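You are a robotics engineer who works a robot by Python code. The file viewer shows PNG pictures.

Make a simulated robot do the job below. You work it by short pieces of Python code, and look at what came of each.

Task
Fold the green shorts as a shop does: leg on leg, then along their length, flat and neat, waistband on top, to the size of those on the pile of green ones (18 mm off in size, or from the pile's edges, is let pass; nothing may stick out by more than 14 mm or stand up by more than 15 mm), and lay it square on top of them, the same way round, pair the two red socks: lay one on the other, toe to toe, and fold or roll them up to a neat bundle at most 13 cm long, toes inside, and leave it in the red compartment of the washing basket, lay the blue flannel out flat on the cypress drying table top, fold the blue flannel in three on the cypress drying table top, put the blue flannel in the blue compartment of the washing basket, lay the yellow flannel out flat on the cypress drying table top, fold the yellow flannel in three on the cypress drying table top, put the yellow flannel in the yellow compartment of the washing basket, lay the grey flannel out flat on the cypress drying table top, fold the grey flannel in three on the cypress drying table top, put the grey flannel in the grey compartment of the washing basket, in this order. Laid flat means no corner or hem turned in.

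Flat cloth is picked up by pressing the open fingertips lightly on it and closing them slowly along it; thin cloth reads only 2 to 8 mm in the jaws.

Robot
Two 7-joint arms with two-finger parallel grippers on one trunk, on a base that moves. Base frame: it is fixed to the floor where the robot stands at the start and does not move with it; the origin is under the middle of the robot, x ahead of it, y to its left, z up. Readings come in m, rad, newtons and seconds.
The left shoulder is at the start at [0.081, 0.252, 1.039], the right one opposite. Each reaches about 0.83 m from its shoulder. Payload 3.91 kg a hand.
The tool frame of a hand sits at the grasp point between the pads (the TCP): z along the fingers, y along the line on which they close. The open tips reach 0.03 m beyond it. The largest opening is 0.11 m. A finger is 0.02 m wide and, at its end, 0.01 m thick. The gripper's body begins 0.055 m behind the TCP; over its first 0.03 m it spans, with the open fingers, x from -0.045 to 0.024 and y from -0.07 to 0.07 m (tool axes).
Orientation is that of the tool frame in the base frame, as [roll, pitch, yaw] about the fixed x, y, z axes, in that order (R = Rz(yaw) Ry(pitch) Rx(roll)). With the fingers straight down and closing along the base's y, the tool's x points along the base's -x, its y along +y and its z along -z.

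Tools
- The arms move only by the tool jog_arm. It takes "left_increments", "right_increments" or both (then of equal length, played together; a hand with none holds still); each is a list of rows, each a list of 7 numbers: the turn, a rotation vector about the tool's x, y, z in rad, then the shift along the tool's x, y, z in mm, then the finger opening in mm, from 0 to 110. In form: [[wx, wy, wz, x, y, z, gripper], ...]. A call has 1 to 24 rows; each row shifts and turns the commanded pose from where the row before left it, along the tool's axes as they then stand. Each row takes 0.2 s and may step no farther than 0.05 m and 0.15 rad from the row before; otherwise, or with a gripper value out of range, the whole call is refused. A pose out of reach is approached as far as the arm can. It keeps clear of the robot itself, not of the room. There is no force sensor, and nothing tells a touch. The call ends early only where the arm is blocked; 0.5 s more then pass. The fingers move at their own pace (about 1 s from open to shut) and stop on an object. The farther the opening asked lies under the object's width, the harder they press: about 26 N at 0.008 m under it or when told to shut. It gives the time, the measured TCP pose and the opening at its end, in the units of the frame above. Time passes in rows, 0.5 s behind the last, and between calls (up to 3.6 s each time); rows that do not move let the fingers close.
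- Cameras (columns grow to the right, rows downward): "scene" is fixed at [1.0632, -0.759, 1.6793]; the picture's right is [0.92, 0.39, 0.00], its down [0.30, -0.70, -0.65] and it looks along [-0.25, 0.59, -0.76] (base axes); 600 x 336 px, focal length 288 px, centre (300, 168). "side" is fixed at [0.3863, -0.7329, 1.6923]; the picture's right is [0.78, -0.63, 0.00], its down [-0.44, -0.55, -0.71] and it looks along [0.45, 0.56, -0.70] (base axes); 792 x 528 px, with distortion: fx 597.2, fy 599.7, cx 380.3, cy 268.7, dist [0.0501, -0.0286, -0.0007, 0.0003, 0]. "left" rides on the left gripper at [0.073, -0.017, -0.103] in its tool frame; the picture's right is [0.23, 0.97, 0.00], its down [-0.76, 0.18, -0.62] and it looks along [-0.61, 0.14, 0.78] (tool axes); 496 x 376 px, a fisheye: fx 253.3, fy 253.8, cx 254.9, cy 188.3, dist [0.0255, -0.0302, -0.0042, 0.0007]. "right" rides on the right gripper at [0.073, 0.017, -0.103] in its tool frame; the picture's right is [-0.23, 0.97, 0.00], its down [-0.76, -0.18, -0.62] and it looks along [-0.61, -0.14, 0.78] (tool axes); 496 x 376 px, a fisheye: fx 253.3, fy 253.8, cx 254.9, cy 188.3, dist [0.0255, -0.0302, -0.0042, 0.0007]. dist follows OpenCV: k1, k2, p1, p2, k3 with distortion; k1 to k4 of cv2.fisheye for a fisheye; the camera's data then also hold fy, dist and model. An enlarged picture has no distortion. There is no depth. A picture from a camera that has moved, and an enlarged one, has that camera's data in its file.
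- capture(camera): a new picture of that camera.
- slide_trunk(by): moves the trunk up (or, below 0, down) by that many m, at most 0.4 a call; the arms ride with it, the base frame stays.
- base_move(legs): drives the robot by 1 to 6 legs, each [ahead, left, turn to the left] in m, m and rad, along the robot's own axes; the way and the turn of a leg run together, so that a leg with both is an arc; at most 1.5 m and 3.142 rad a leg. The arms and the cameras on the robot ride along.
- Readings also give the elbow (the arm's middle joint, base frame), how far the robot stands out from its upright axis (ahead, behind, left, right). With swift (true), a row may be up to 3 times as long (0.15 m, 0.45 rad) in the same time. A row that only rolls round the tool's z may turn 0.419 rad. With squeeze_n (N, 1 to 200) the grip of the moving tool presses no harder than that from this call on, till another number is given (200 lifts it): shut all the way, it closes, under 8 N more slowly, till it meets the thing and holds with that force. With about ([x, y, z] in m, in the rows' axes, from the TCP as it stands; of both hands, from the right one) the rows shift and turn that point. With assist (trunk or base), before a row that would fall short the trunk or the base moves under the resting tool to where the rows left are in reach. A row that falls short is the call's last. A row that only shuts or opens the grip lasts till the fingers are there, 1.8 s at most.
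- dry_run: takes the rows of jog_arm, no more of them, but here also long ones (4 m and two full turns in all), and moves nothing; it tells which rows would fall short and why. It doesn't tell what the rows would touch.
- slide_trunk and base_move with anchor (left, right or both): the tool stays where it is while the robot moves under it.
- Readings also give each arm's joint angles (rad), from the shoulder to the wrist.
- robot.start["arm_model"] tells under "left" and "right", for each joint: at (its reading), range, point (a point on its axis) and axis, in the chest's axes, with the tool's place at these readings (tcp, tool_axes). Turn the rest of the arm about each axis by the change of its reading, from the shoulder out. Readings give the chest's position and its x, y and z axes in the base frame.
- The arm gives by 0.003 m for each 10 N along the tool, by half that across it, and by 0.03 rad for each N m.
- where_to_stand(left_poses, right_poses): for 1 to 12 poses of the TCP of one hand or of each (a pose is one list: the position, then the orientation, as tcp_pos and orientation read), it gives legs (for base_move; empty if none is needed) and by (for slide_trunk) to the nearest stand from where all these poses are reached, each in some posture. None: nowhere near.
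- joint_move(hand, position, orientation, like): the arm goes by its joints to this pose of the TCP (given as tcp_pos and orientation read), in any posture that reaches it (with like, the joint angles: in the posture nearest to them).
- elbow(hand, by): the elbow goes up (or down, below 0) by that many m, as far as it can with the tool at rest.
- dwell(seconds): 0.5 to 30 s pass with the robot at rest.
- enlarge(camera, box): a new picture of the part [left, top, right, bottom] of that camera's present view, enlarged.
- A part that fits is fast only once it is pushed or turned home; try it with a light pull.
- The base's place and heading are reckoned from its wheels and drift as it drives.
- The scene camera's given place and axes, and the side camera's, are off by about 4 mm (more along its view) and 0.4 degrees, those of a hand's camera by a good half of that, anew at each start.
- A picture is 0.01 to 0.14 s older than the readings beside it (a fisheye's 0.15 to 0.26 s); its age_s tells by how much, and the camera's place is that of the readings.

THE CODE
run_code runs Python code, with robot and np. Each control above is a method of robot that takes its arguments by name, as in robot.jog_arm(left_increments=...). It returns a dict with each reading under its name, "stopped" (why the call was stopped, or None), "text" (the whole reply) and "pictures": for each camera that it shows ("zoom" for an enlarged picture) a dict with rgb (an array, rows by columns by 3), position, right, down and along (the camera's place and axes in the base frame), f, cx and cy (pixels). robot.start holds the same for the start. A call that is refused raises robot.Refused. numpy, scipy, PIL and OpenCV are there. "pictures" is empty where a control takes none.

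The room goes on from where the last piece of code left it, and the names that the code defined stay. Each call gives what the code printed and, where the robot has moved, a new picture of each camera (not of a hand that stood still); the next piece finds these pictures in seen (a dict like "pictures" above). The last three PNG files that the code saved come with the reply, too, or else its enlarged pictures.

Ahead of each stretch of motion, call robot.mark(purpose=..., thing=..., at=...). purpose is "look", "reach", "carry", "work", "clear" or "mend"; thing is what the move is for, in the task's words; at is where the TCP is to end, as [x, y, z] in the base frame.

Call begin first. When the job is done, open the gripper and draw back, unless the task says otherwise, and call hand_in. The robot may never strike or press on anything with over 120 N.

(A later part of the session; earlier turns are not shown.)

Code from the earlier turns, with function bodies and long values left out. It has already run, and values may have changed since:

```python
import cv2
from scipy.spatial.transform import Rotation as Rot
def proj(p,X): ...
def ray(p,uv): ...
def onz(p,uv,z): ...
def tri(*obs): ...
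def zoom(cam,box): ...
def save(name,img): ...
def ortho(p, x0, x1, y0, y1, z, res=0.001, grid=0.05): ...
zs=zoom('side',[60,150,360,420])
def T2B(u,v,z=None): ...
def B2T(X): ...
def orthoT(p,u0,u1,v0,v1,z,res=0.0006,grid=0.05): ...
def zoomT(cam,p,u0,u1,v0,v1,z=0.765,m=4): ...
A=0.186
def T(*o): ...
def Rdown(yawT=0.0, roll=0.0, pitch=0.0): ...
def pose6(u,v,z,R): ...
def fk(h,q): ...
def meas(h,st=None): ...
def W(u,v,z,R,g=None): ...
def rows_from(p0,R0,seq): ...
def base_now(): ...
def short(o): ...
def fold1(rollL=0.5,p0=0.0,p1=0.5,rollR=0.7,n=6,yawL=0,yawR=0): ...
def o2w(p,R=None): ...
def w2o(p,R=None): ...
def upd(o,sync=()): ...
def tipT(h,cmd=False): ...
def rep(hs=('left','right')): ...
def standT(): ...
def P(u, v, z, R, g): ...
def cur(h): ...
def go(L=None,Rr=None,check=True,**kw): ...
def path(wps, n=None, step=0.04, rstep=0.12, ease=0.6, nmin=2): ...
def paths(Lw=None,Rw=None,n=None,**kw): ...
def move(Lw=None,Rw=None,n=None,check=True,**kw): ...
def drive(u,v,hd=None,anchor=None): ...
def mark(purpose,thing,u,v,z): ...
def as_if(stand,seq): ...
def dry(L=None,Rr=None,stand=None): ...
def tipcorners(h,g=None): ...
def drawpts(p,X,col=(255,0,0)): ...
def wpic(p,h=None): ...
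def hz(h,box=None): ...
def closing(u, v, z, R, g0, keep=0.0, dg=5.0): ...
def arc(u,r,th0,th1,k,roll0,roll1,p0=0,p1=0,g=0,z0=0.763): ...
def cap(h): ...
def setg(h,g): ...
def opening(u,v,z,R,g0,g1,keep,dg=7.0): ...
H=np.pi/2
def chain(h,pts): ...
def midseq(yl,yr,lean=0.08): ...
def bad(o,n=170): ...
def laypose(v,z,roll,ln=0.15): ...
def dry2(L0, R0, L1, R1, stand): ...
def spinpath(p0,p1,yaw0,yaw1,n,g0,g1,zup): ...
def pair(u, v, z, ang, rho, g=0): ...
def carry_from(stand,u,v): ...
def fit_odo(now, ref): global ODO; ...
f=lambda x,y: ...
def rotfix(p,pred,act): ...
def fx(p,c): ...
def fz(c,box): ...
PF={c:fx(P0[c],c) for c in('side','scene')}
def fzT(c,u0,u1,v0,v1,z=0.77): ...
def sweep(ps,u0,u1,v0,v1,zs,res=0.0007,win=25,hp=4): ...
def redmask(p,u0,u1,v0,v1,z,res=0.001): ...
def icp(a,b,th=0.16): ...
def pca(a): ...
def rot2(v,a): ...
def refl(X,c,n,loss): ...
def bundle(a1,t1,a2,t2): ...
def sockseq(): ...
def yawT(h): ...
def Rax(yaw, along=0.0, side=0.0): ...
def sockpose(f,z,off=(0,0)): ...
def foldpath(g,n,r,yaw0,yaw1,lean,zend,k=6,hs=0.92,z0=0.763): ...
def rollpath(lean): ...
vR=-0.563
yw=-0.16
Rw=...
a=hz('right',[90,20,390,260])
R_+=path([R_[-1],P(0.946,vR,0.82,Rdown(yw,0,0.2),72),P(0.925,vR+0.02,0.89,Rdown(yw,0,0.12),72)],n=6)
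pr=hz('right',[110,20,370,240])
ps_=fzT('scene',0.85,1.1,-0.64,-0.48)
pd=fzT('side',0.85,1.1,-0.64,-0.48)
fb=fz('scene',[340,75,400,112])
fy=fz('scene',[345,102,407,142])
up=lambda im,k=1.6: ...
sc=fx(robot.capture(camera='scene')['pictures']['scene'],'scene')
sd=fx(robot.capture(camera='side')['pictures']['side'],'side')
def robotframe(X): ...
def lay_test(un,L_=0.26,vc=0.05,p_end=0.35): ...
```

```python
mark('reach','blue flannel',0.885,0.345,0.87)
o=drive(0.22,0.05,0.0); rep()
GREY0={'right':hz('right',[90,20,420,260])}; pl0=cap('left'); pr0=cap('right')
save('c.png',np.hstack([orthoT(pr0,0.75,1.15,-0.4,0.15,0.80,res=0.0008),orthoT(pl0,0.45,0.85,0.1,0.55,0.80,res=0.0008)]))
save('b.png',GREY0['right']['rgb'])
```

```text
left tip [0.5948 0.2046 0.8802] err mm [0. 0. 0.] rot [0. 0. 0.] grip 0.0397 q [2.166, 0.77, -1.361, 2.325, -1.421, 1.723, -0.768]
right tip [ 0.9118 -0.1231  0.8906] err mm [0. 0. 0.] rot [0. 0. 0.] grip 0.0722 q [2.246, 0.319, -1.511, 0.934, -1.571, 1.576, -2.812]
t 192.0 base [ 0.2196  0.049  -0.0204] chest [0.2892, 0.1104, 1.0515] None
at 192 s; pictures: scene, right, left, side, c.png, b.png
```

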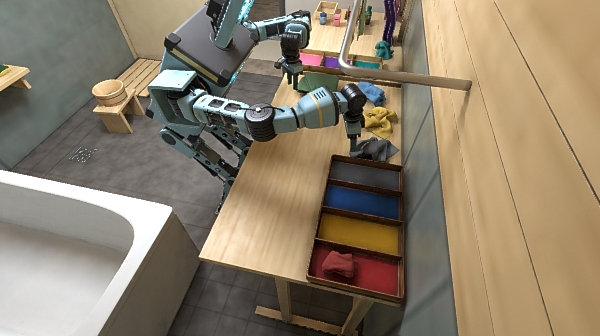

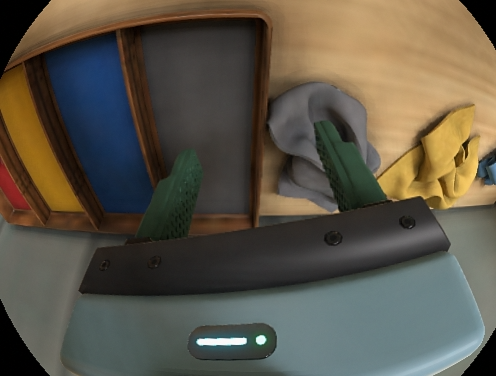

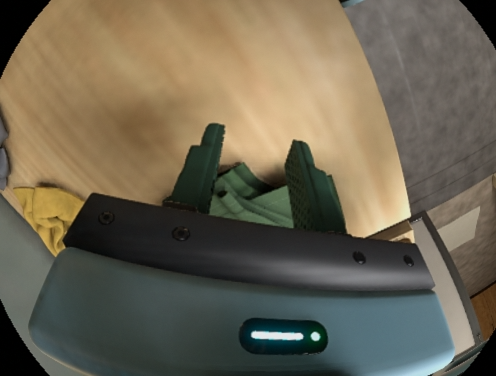

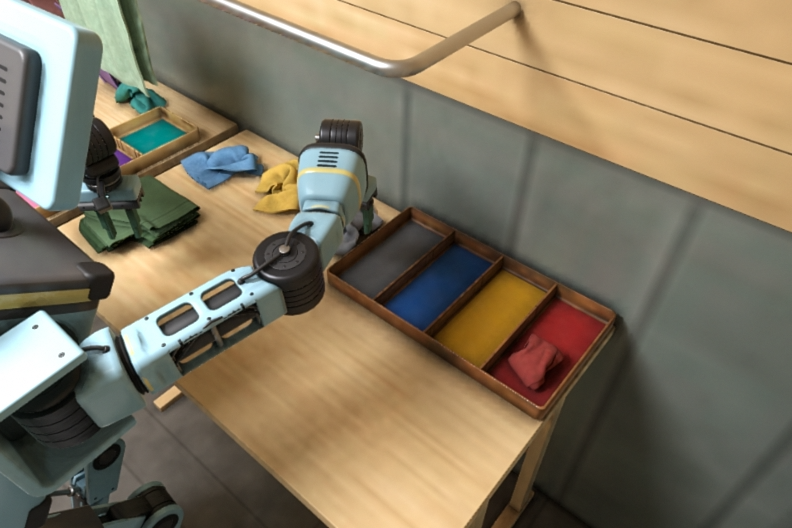

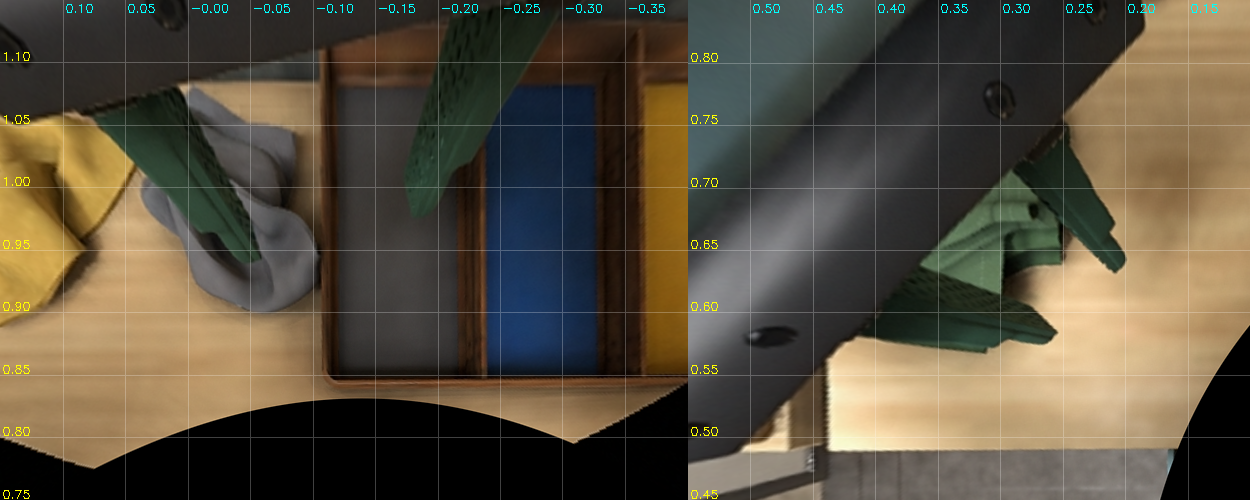

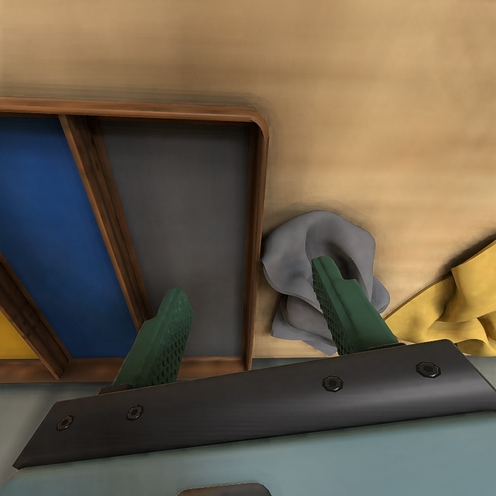

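```python
print(yawT('left'),yawT('right'))
yL=3*np.pi/4
Lw=[P(0.72,0.27,0.89,Rdown(1.5),36),P(0.85,0.33,0.875,Rdown(2.2),32),P(0.882,0.343,0.84,Rax(yL,0.12),32)]
Rw=[P(0.80,-0.15,0.91,Rdown(-0.4,0.1),60),P(0.66,-0.17,0.91,Rdown(-1.3,0.5),50)]
o=move(Lw,Rw); rep()
pl=hz('left',[60,20,400,260]); sb_=fzT('scene',0.85,1.08,0.28,0.52,0.78); sa_=fzT('side',0.85,1.08,0.28,0.52,0.78)
save('a.png',np.hstack([pl['rgb'],orthoT(pl,0.84,1.09,0.26,0.51,0.764,res=0.0005,grid=0.02)[:496]])); save('b.png',sa_['rgb'])
```

```text
0.791180436105706 0.27467527977625084
left tip [0.8806 0.3435 0.8407] err mm [-1.3  0.1  0.7] rot [0.001 0.006 0.001] grip 0.0324 q [2.149, 0.637, -1.494, 1.222, -1.719, 1.618, -0.195]
right tip [ 0.6613 -0.1715  0.9103] err mm [ 1.4 -1.2  0.3] rot [ 0.    -0.007 -0.003] grip 0.0506 q [2.149, 1.161, -1.354, 2.087, -1.173, 1.349, -0.927]
t 195.9 base [ 0.2192  0.0492 -0.0204] chest [0.2889, 0.1109, 1.0497] None
at 196 s; pictures: scene, right, left, side, a.png, b.png
```

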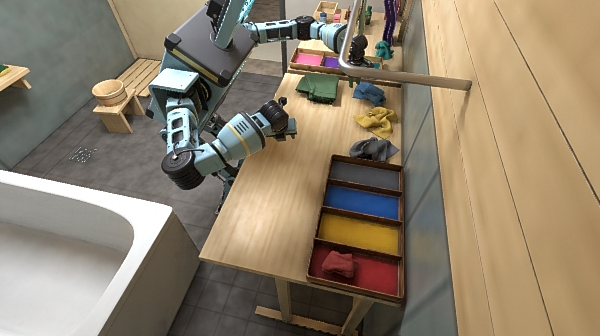

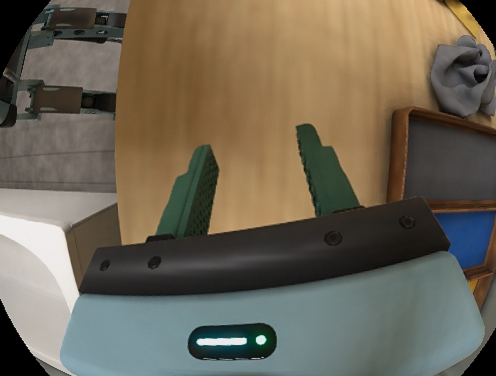

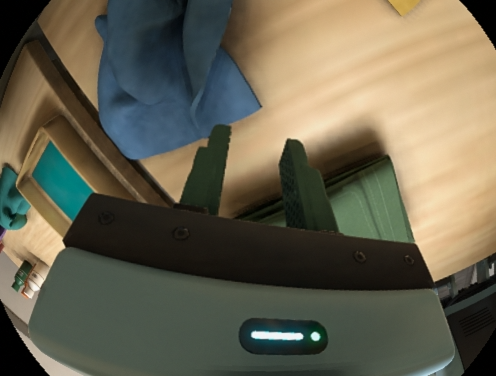

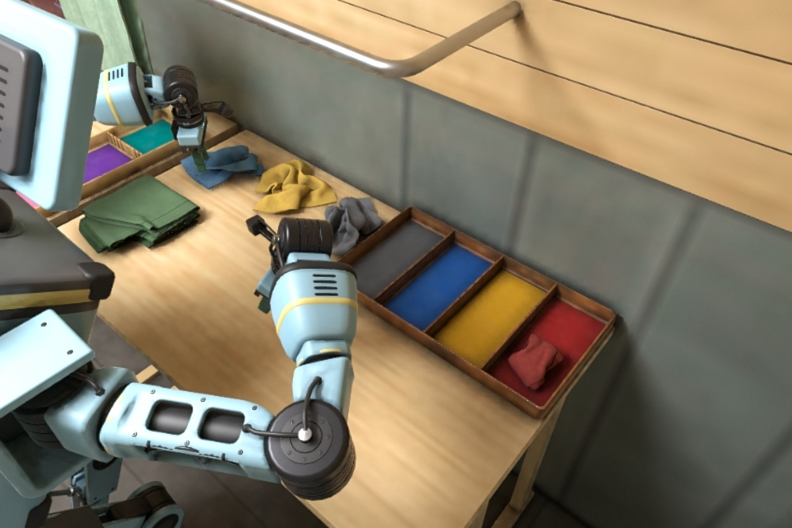

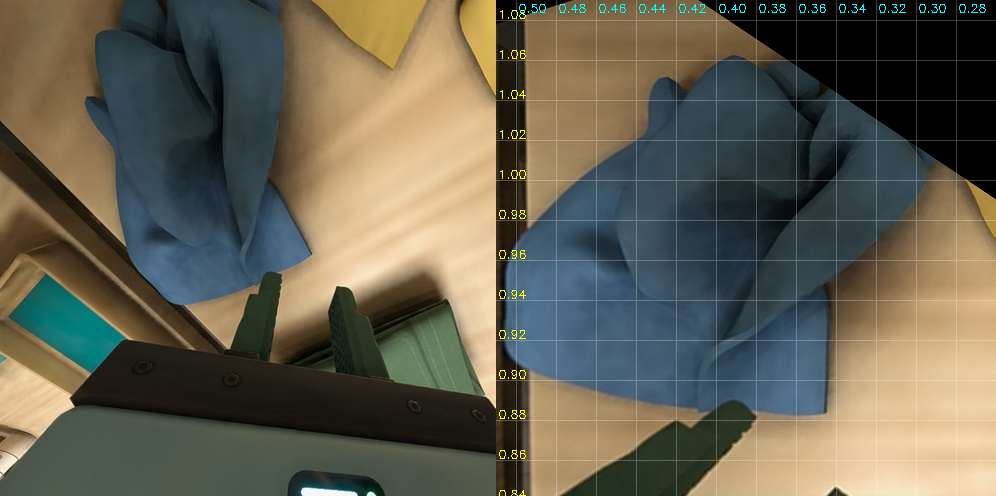

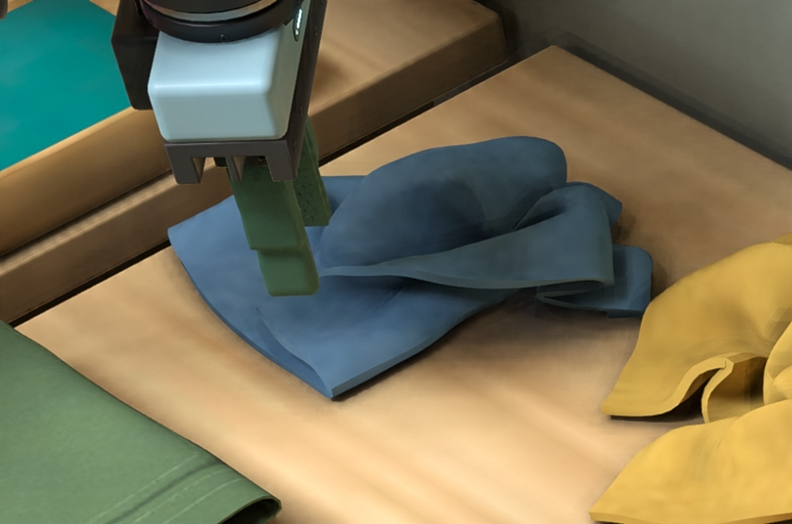

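```python
def corner_pinch(h,c,ang,yaw,g0=32,lean=0.06,z=0.758,out=0.002,side=0.0,n=6):
    # c: corner, ang: direction from the corner into the cloth, yaw: hand's yaw (jaws along ang)
    d=np.array([np.cos(ang),np.sin(ang)]); y=np.array([np.cos(yaw+H),np.sin(yaw+H)]); k=1 if d@y>0 else -1
    R=Rax(yaw,-k*lean,side); m=np.array(c)+d*(g0/2000-out)
    return [P(*m,z+0.025,R,g0),P(*m,z,R,g0)],closing(*m,z,R,g0,keep=k,dg=6)
mark('reach','blue flannel',0.893,0.355,0.79)
wp,cl=corner_pinch('left',(0.883,0.345),np.pi/4,yL,g0=32)
L=path([cur('left')]+wp,n=7,ease=1.0)
o=go(L+[L[-1]]+cl); rep(('left',))
save('a.png',np.hstack([hz('left')['rgb']])); save('b.png',fzT('side',0.85,1.0,0.28,0.45,0.78)['rgb'])
```

```text
left tip [0.9013 0.3625 0.7656] err mm [-1.2 -2.6  6.7] rot [ 0.004 -0.006  0.003] grip 0.0069 q [2.028, 0.574, -1.496, 0.99, -1.724, 1.492, -0.351]
t 204.1 base [ 0.2192  0.0492 -0.0204] chest [0.2881, 0.1102, 1.0508] None
at 204 s; pictures: scene, left, side, a.png, b.png
```

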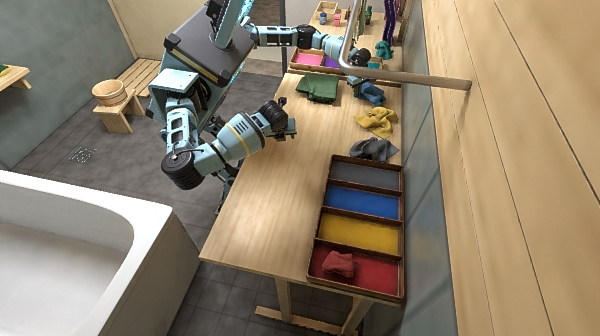

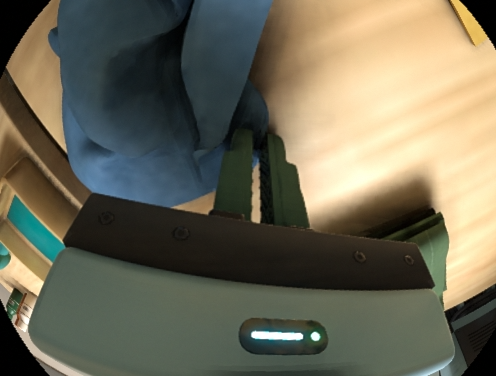

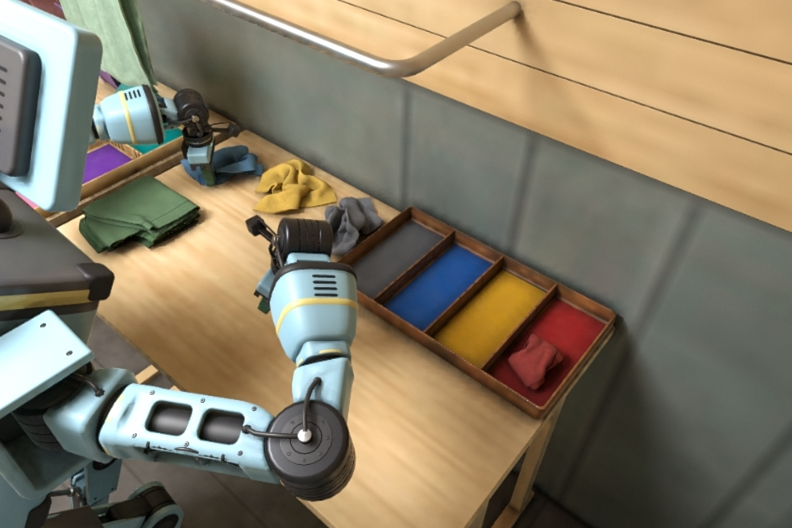

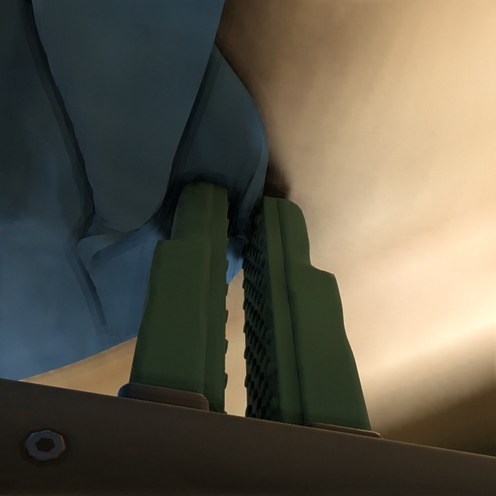

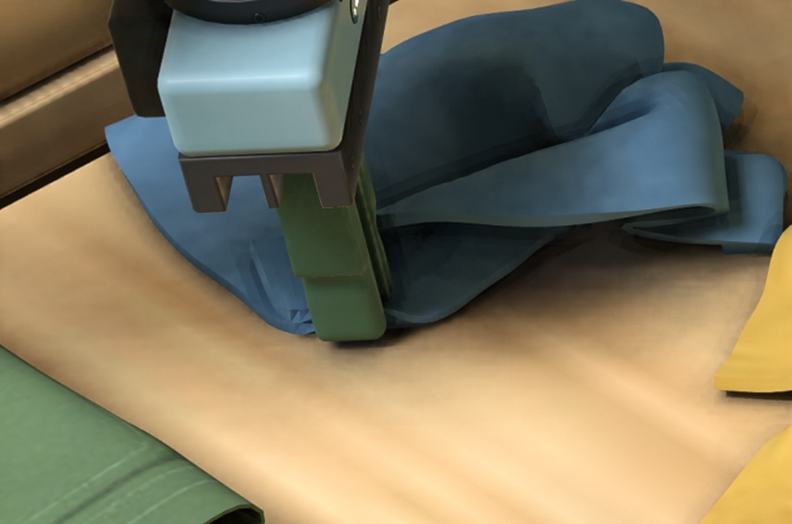

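```python
def Rl(yaw,d,amt):
    # hand leans by amt toward the table direction d
    v=np.array([np.cos(d+A),np.sin(d+A),0]); return Rot.from_rotvec(amt*np.cross([0,0,1],v)).as_matrix()@Rdown(yaw)
HANDPTS=np.array([(x,y,z) for x in(-0.05,0.03) for y in(-0.07,0.07) for z in(-0.055,-0.11)]+[(0.1,0.035,-0.12),(0.1,-0.035,-0.12),(0.085,0,-0.14)]+[(x,y,-0.19+z) for x,y,z in[(0.07,0,0),(-0.07,0,0),(0,0.07,0),(0,-0.07,0),(0,0,-0.065),(0.05,0.05,-0.03),(-0.05,0.05,-0.03),(0.05,-0.05,-0.03),(-0.05,-0.05,-0.03)]])
def railgap(seq):
    m=9
    for p,R,g in seq:
        X=B2T(p+HANDPTS@R.T); d=np.hypot(X[:,0]-0.858,X[:,2]-1.302); d=np.where(X[:,1]<-0.29,np.hypot(d,X[:,1]+0.29),d); m=min(m,d.min()-0.014)
    return round(float(m),3)
mark('carry','blue flannel',0.66,0.13,1.13)
Lw=[P(0.904,0.366,0.81,Rl(yL,3.3,0.1),0),P(0.915,0.375,0.93,Rl(yL,3.1,0.55),0),P(0.905,0.355,1.06,Rl(yL,2.9,1.05),0),P(0.855,0.25,1.11,Rl(yL-0.1,2.6,1.15),0),P(0.76,0.15,1.115,Rl(yL-0.3,2.2,1.05),0),P(0.67,0.11,1.115,Rl(yL-0.5,1.75,0.9),0)]
L,_=paths(Lw,None); print(len(L),railgap(L),bad(dry(L,None)))
```

```text
23 0.061 {}
at 204 s; pictures: scene, side
```

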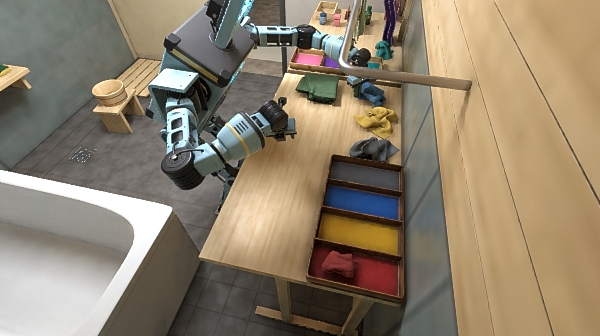

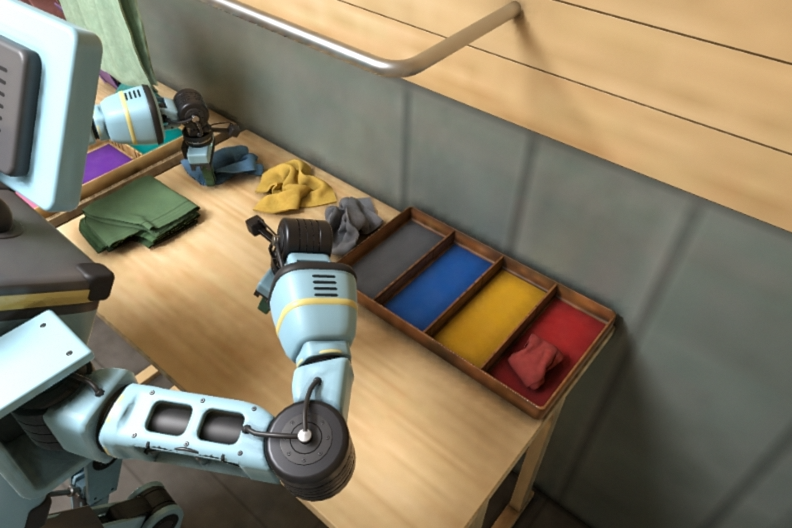

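```python
o=move(Lw[:3]+[P(0.89,0.32,1.10,Rl(yL,2.8,1.12),0)],None); rep(('left',))
sa_=fzT('side',0.8,1.0,0.2,0.45,0.93); 
save('a.png',fz('side',[120,20,330,230])['rgb']); save('b.png',up(fz('scene',[320,0,420,130])['rgb'],1.3))
```

```text
left tip [0.8892 0.3205 1.099 ] err mm [-1.   0.4 -1.1] rot [-0.002 -0.002 -0.003] grip 0.0035 q [2.231, 1.059, -1.19, 1.845, -1.944, 0.991, 0.106]
t 207.4 base [ 0.2192  0.0492 -0.0204] chest [0.2891, 0.1109, 1.0508] None
at 208 s; pictures: scene, left, side, a.png, b.png
```

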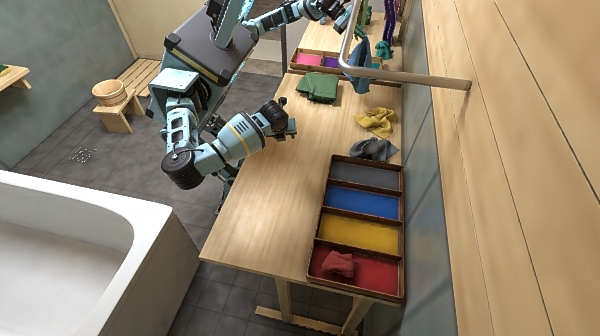

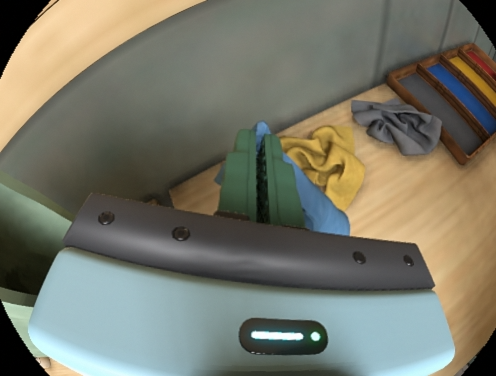

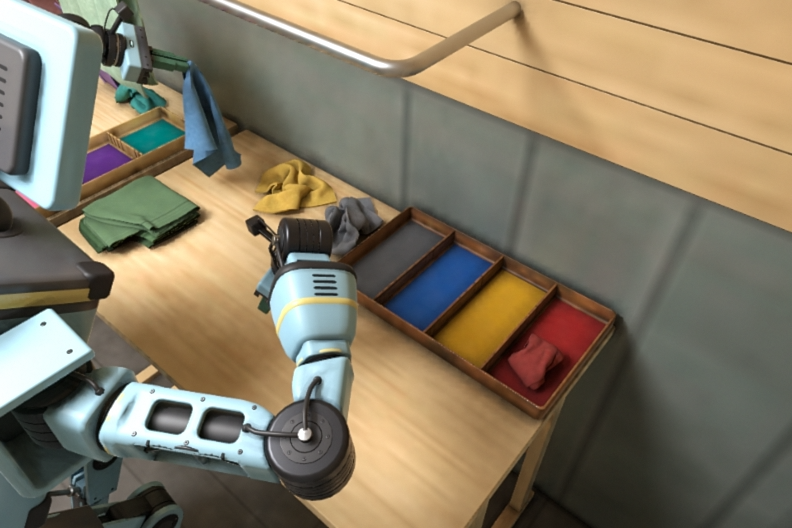

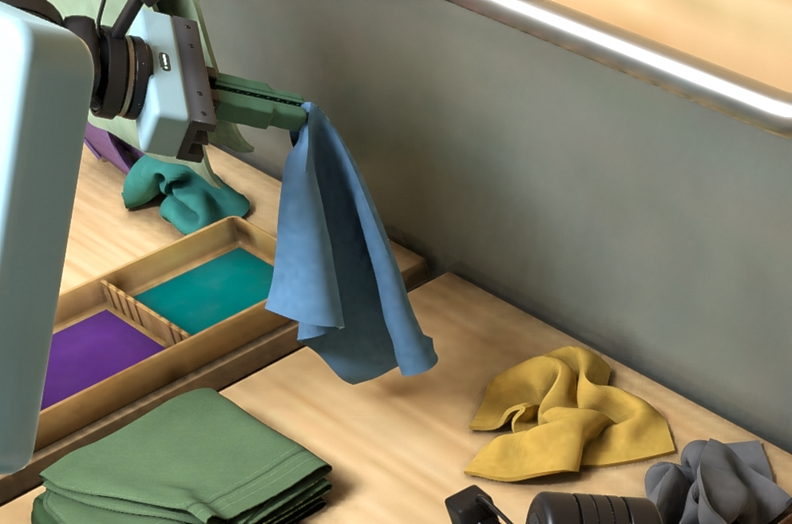

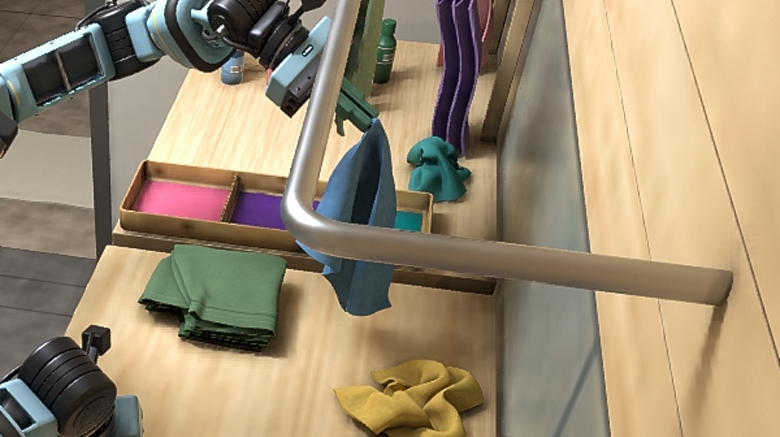

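```python
h0=hz('left',[220,100,300,180])
L,_=paths([P(0.855,0.24,1.11,Rl(yL-0.1,2.6,1.12),0),P(0.77,0.15,1.11,Rl(yL-0.3,2.2,1.0),0),P(0.68,0.12,1.105,Rl(yL-0.5,1.75,0.85),0)],None,n=14)
o=go(L,None); rep(('left',))
o=upd(robot.dwell(seconds=0.8))
def look3(u,v,z,r=0.2):
    out={}
    for c in('side','scene'):
        X=T2B(np.array([u-0.1,u+0.1,u,u,u,u]),np.array([v,v,v-0.12,v+0.12,v,v]),np.array([z,z,z,z,z-r,z+r])); q=proj(PF[c],X); Hh,Ww=PF[c]['rgb'].shape[:2]
        out[c]=fz(c,[max(0,q[:,0].min()),max(0,q[:,1].min()),min(Ww,q[:,0].max()),min(Hh,q[:,1].max())])
    return out
V=look3(0.68,0.12,0.94)
save('a.png',V['side']['rgb']); save('b.png',up(V['scene']['rgb'])); save('c.png',np.hstack([h0['rgb'],hz('left',[220,100,300,180])['rgb']]))
```

```text
left tip [0.6821 0.1208 1.1041] err mm [ 1.9  1.3 -1. ] rot [-0.005 -0.001  0.002] grip 0.003 q [2.278, 0.826, -1.038, 1.97, -1.126, 1.246, 0.007]
t 215.1 base [ 0.2192  0.0492 -0.0204] chest [0.289, 0.111, 1.0508] None
at 217 s; pictures: scene, left, side, a.png, b.png, c.png
```

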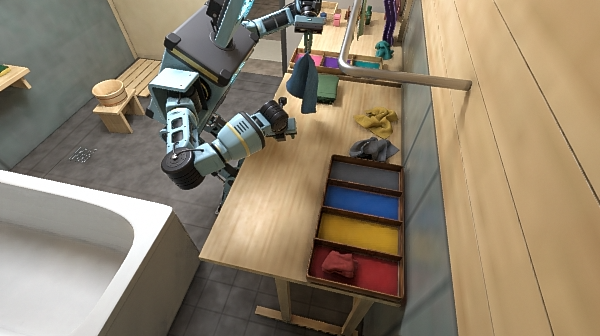

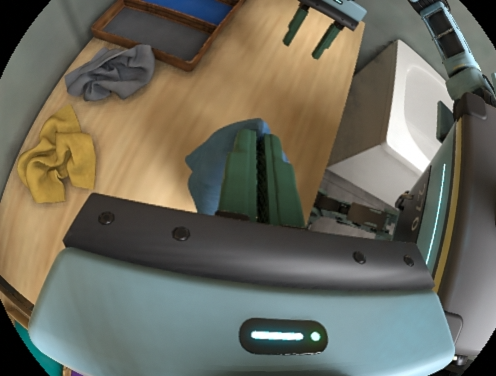

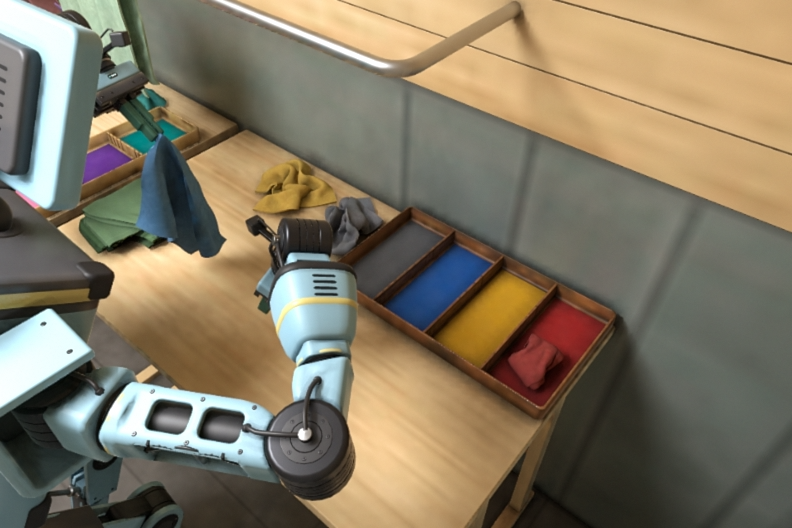

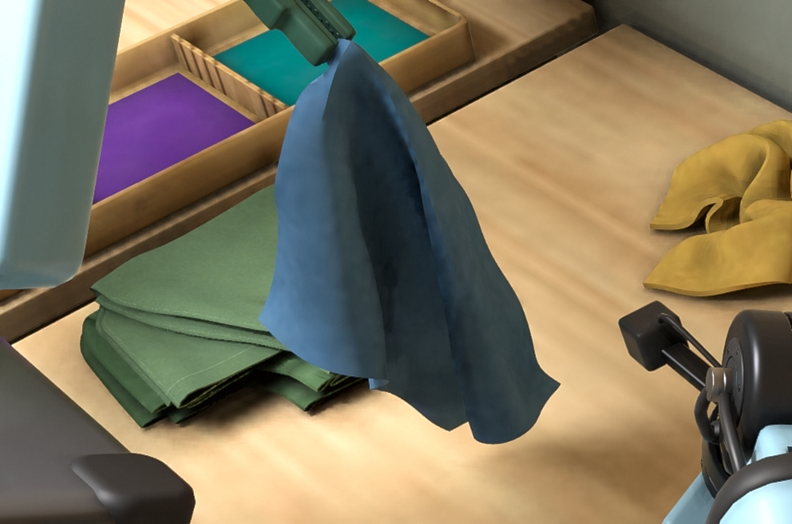

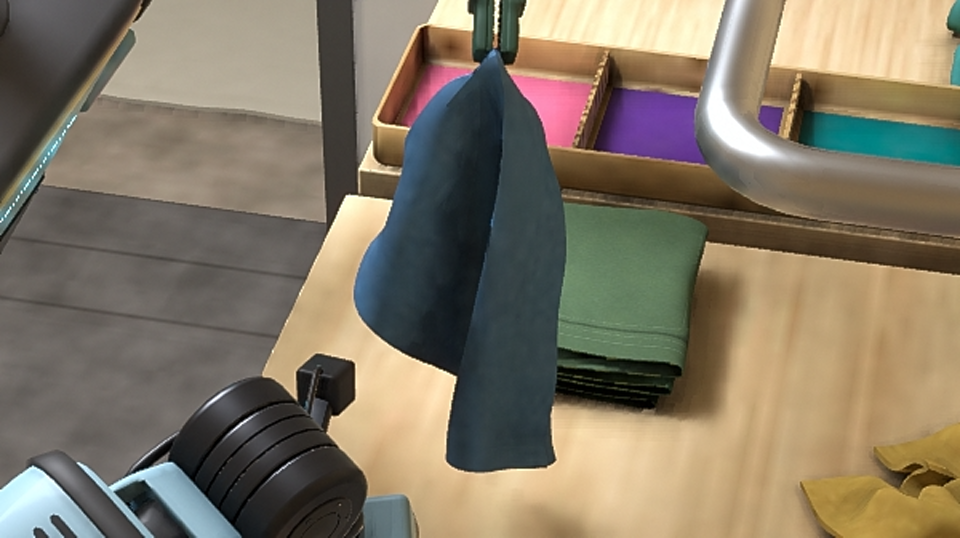

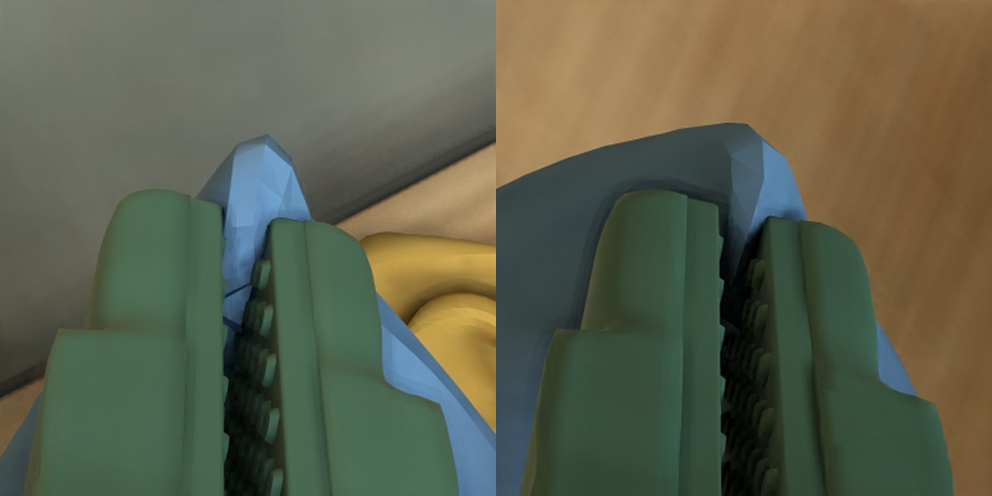

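```python
V0=V; V=look3(0.68,0.12,0.94)
print(np.abs(V['side']['rgb'].astype(int)-V0['side']['rgb']).mean())
sd=fz('side',[170,195,240,265]); sc=fz('scene',[292,88,332,118]); rr=hz('right',[150,0,350,120])
save('a.png',sd['rgb']); save('b.png',up(sc['rgb'])); save('c.png',rr['rgb'])
s=lambda x,y:(x/1.6,y/1.6)
print('tip',T((V0['side'],(345,40)),(V0['scene'],s(496,50))))
print('corner',T((V0['side'],(560,383)),(V0['scene'],s(554,461))))
print('rim fold',T((V0['side'],(474,440)),(V0['scene'],s(447,464))))
```

```text
1.6386977279152852
tip (array([0.6902, 0.1163, 1.1142]), [0.0005, 0.0005])
corner (array([0.7431, 0.073 , 0.854 ]), [0.0014, 0.0014])
rim fold (array([0.6728, 0.0668, 0.8508]), [0.0042, 0.0042])
at 220 s; pictures: a.png, b.png, c.png
```

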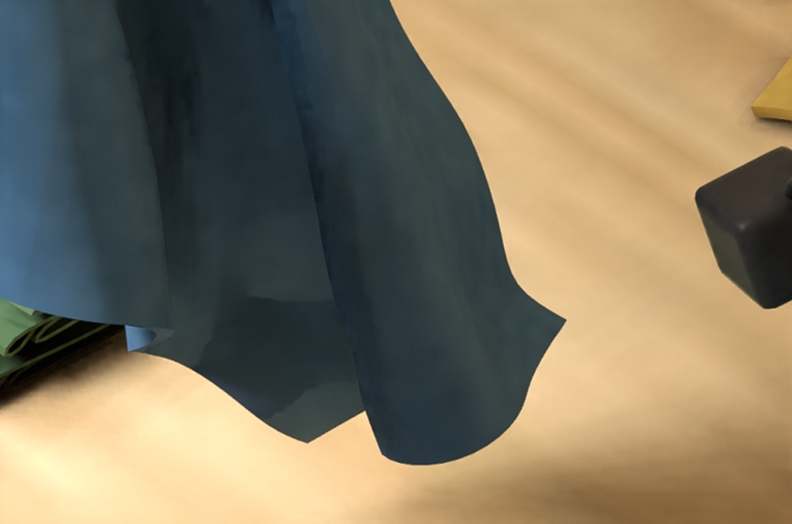

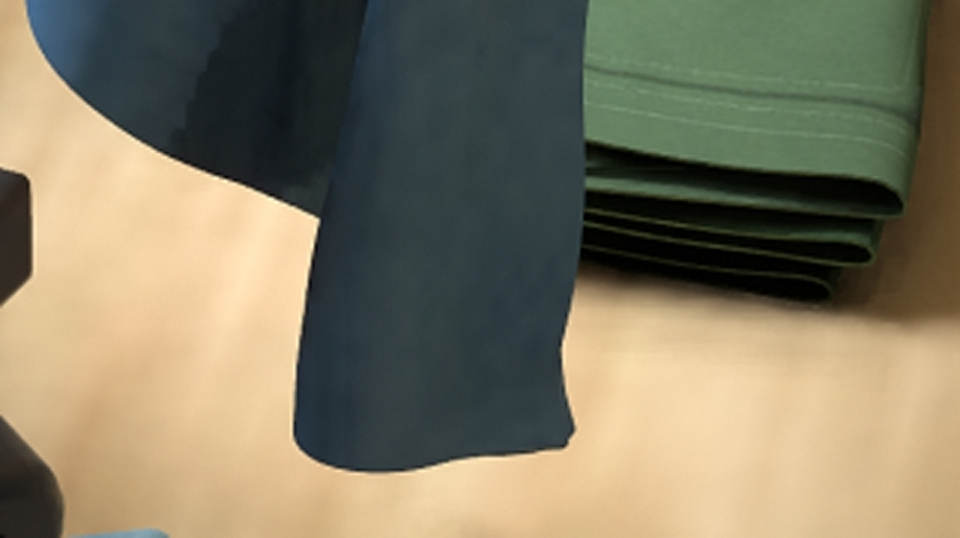

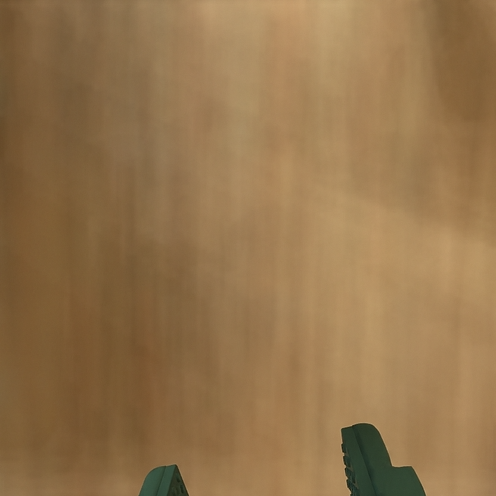

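```python
mark('reach','blue flannel',0.64,0.02,0.865)
Lw=[P(0.63,0.12,1.11,Rl(yL-0.5-0.85,1.75-0.85,0.85),0)]
aR=np.radians(-68)
def Rside(a,amt): return Rl(a,a,amt)   # leans toward a, camera on top
Rw=[P(0.665,-0.05,0.875,Rside(aR,1.25),55)]
L,R_=paths(Lw,Rw,n=14); print(railgap(L),bad(dry(L,R_)))
o=go(L,R_); rep()
o=upd(robot.dwell(seconds=1.0))
V=look3(0.64,0.08,0.94); rr=cap('right')
save('a.png',V['side']['rgb']); save('b.png',up(V['scene']['rgb'])); save('c.png',hz('right',[130,0,370,220])['rgb'])
```

```text
0.072 {}
left tip [0.6306 0.1212 1.1107] err mm [0.3 1.2 0.7] rot [0.001 0.003 0.003] grip 0.003 q [2.189, 0.569, -0.937, 1.639, -0.733, 1.707, -0.702]
right tip [ 0.6649 -0.0496  0.8751] err mm [-0.3  0.4  0.2] rot [-0.002 -0.003 -0.003] grip 0.055 q [1.74, 0.89, -1.295, 1.751, -0.613, 1.161, -1.435]
t 223.0 base [ 0.2192  0.0492 -0.0204] chest [0.289, 0.1109, 1.0507] None
at 225 s; pictures: scene, right, left, side, a.png, b.png, c.png
```

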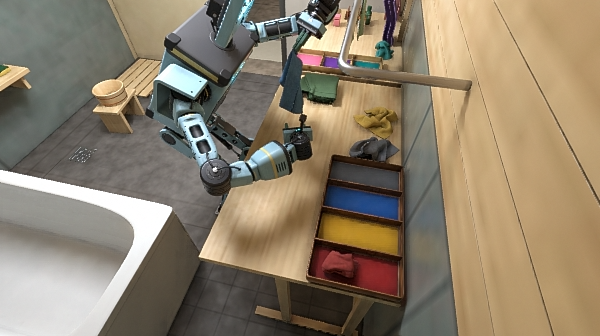

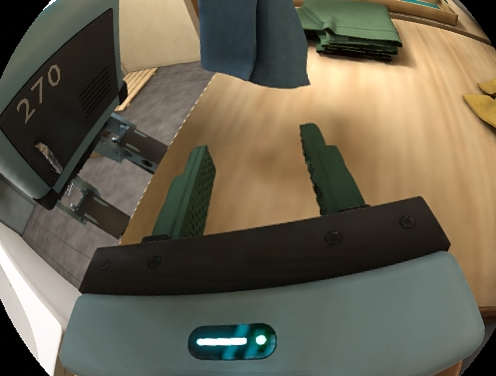

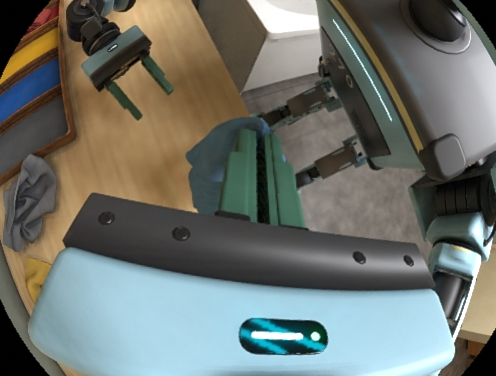

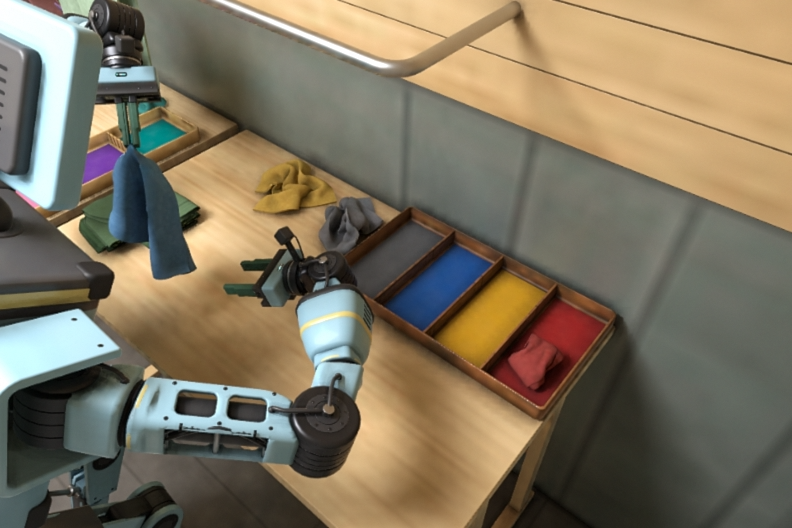

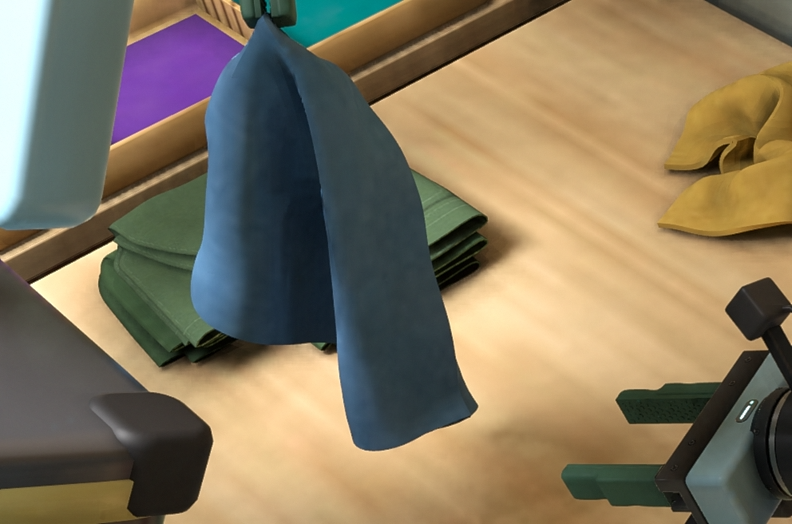

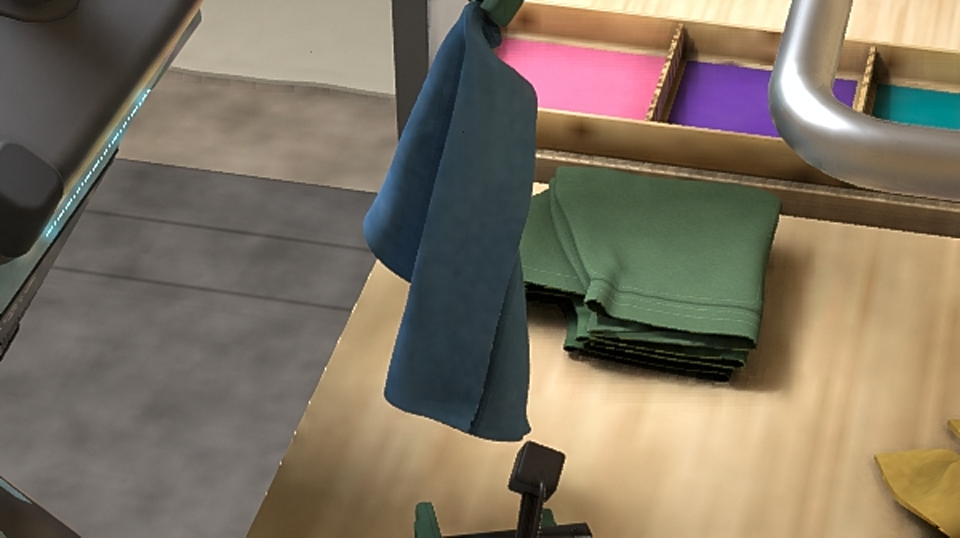

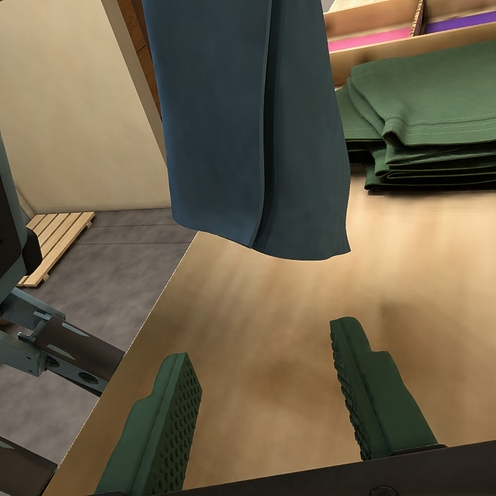

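```python
V=look3(0.64,0.08,0.94); rz=hz('right',[180,20,330,130]); sd=fz('side',[140,215,210,290]); sc=fz('scene',[272,88,312,122])
save('a.png',sd['rgb']); save('b.png',up(sc['rgb'])); save('c.png',up(rz['rgb'],1.4))
```

```text
at 226 s; pictures: a.png, b.png, c.png
```

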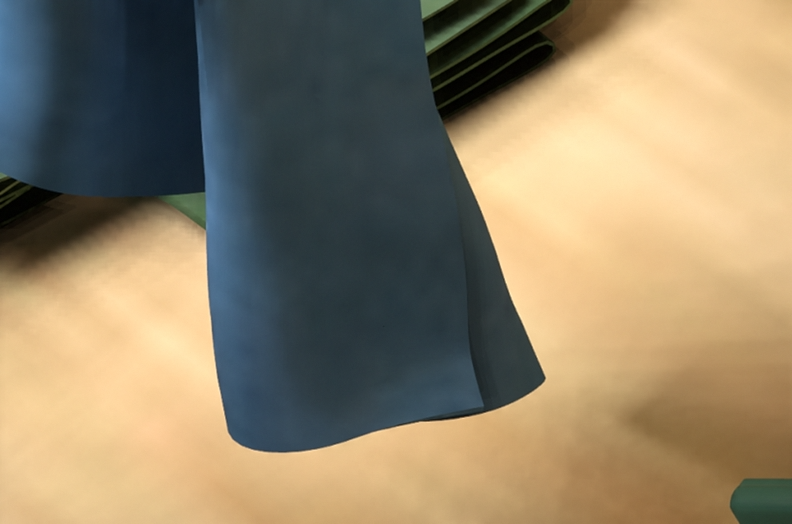

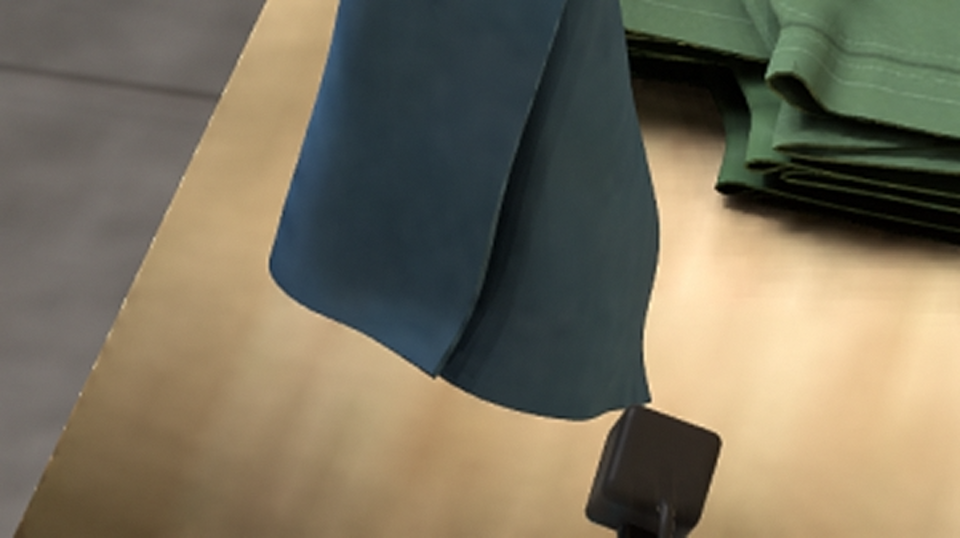

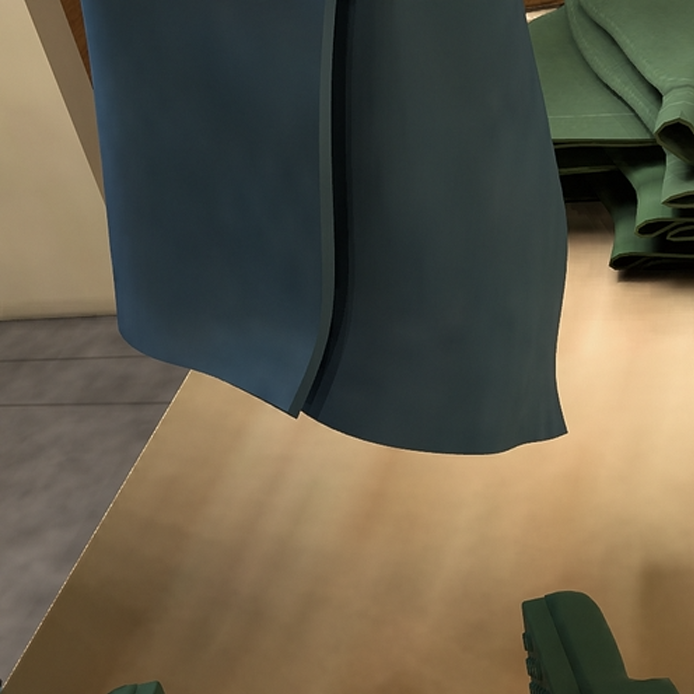

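```python
r_=lambda x,y:(x/1.4,y/1.4)
print('corner',T((sd,(483,408)),(sc,s(436,377)),(rz,r_(297,416))),T((sd,(483,408)),(sc,s(436,377))),T((sd,(483,408)),(rz,r_(297,416))))
print('rim left',T((sd,(229,436)),(sc,s(271,268)),(rz,r_(119,335))))
print('back',T((sc,s(650,401)),(rz,r_(567,433))),T((sd,(545,380)),(sc,s(650,401))))
def curve3(pa,ptsa,pb,curveb):
    # 3D points of an edge: points in picture a matched to a polyline in picture b
    cb=np.array(curveb,float); t=np.linspace(0,len(cb)-1,400); cb=np.c_[np.interp(t,range(len(cb)),cb[:,0]),np.interp(t,range(len(cb)),cb[:,1])]
    rb=ray(pb,cb); out=[]
    for q in ptsa:
        ra=ray(pa,q)[0]; n=np.cross(ra,pb['position']-pa['position']); i=np.abs(rb@n).argmin(); out.append(T((pa,q),(pb,cb[i]))[0])
    return np.array(out)
print(curve3(sd,[(470,350),(466,270),(460,200),(445,140)],rz,[r_(*x) for x in[(297,416),(318,350),(329,280),(325,180),(322,80),(326,0)]]))
print(curve3(sd,[(440,419),(380,431),(300,451),(250,448)],sc,[s(*x) for x in[(436,377),(390,348),(340,322),(295,302),(271,268)]]))
tc=tipcorners('right'); z_=fz('side',[215,250,275,305]); z2_=fz('scene',[278,112,318,142])
save('a.png',drawpts(z_,tc)); save('b.png',up(drawpts(z2_,tc)))
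```

```text
corner (array([0.6238, 0.0416, 0.864 ]), [0.0005, 0.0015, 0.0011]) (array([0.6245, 0.0442, 0.8615]), [0.0002, 0.0002]) (array([0.623 , 0.041 , 0.8647]), [0.0002, 0.0002])
rim left (array([0.5666, 0.0723, 0.8706]), [0.0045, 0.0024, 0.0043])
back (array([0.6713, 0.1058, 0.8133]), [0.0016, 0.0016]) (array([0.6717, 0.1023, 0.808 ]), [0.0064, 0.0064])
[[0.6288 0.05   0.8771]
 [0.6357 0.0521 0.9014]
 [0.6405 0.0527 0.9238]
 [0.6434 0.0593 0.9347]]
[[0.6162 0.0548 0.8562]
 [0.6004 0.0589 0.8609]
 [0.5782 0.0614 0.8684]
 [0.5693 0.0714 0.8697]]
at 226 s; pictures: a.png, b.png
```

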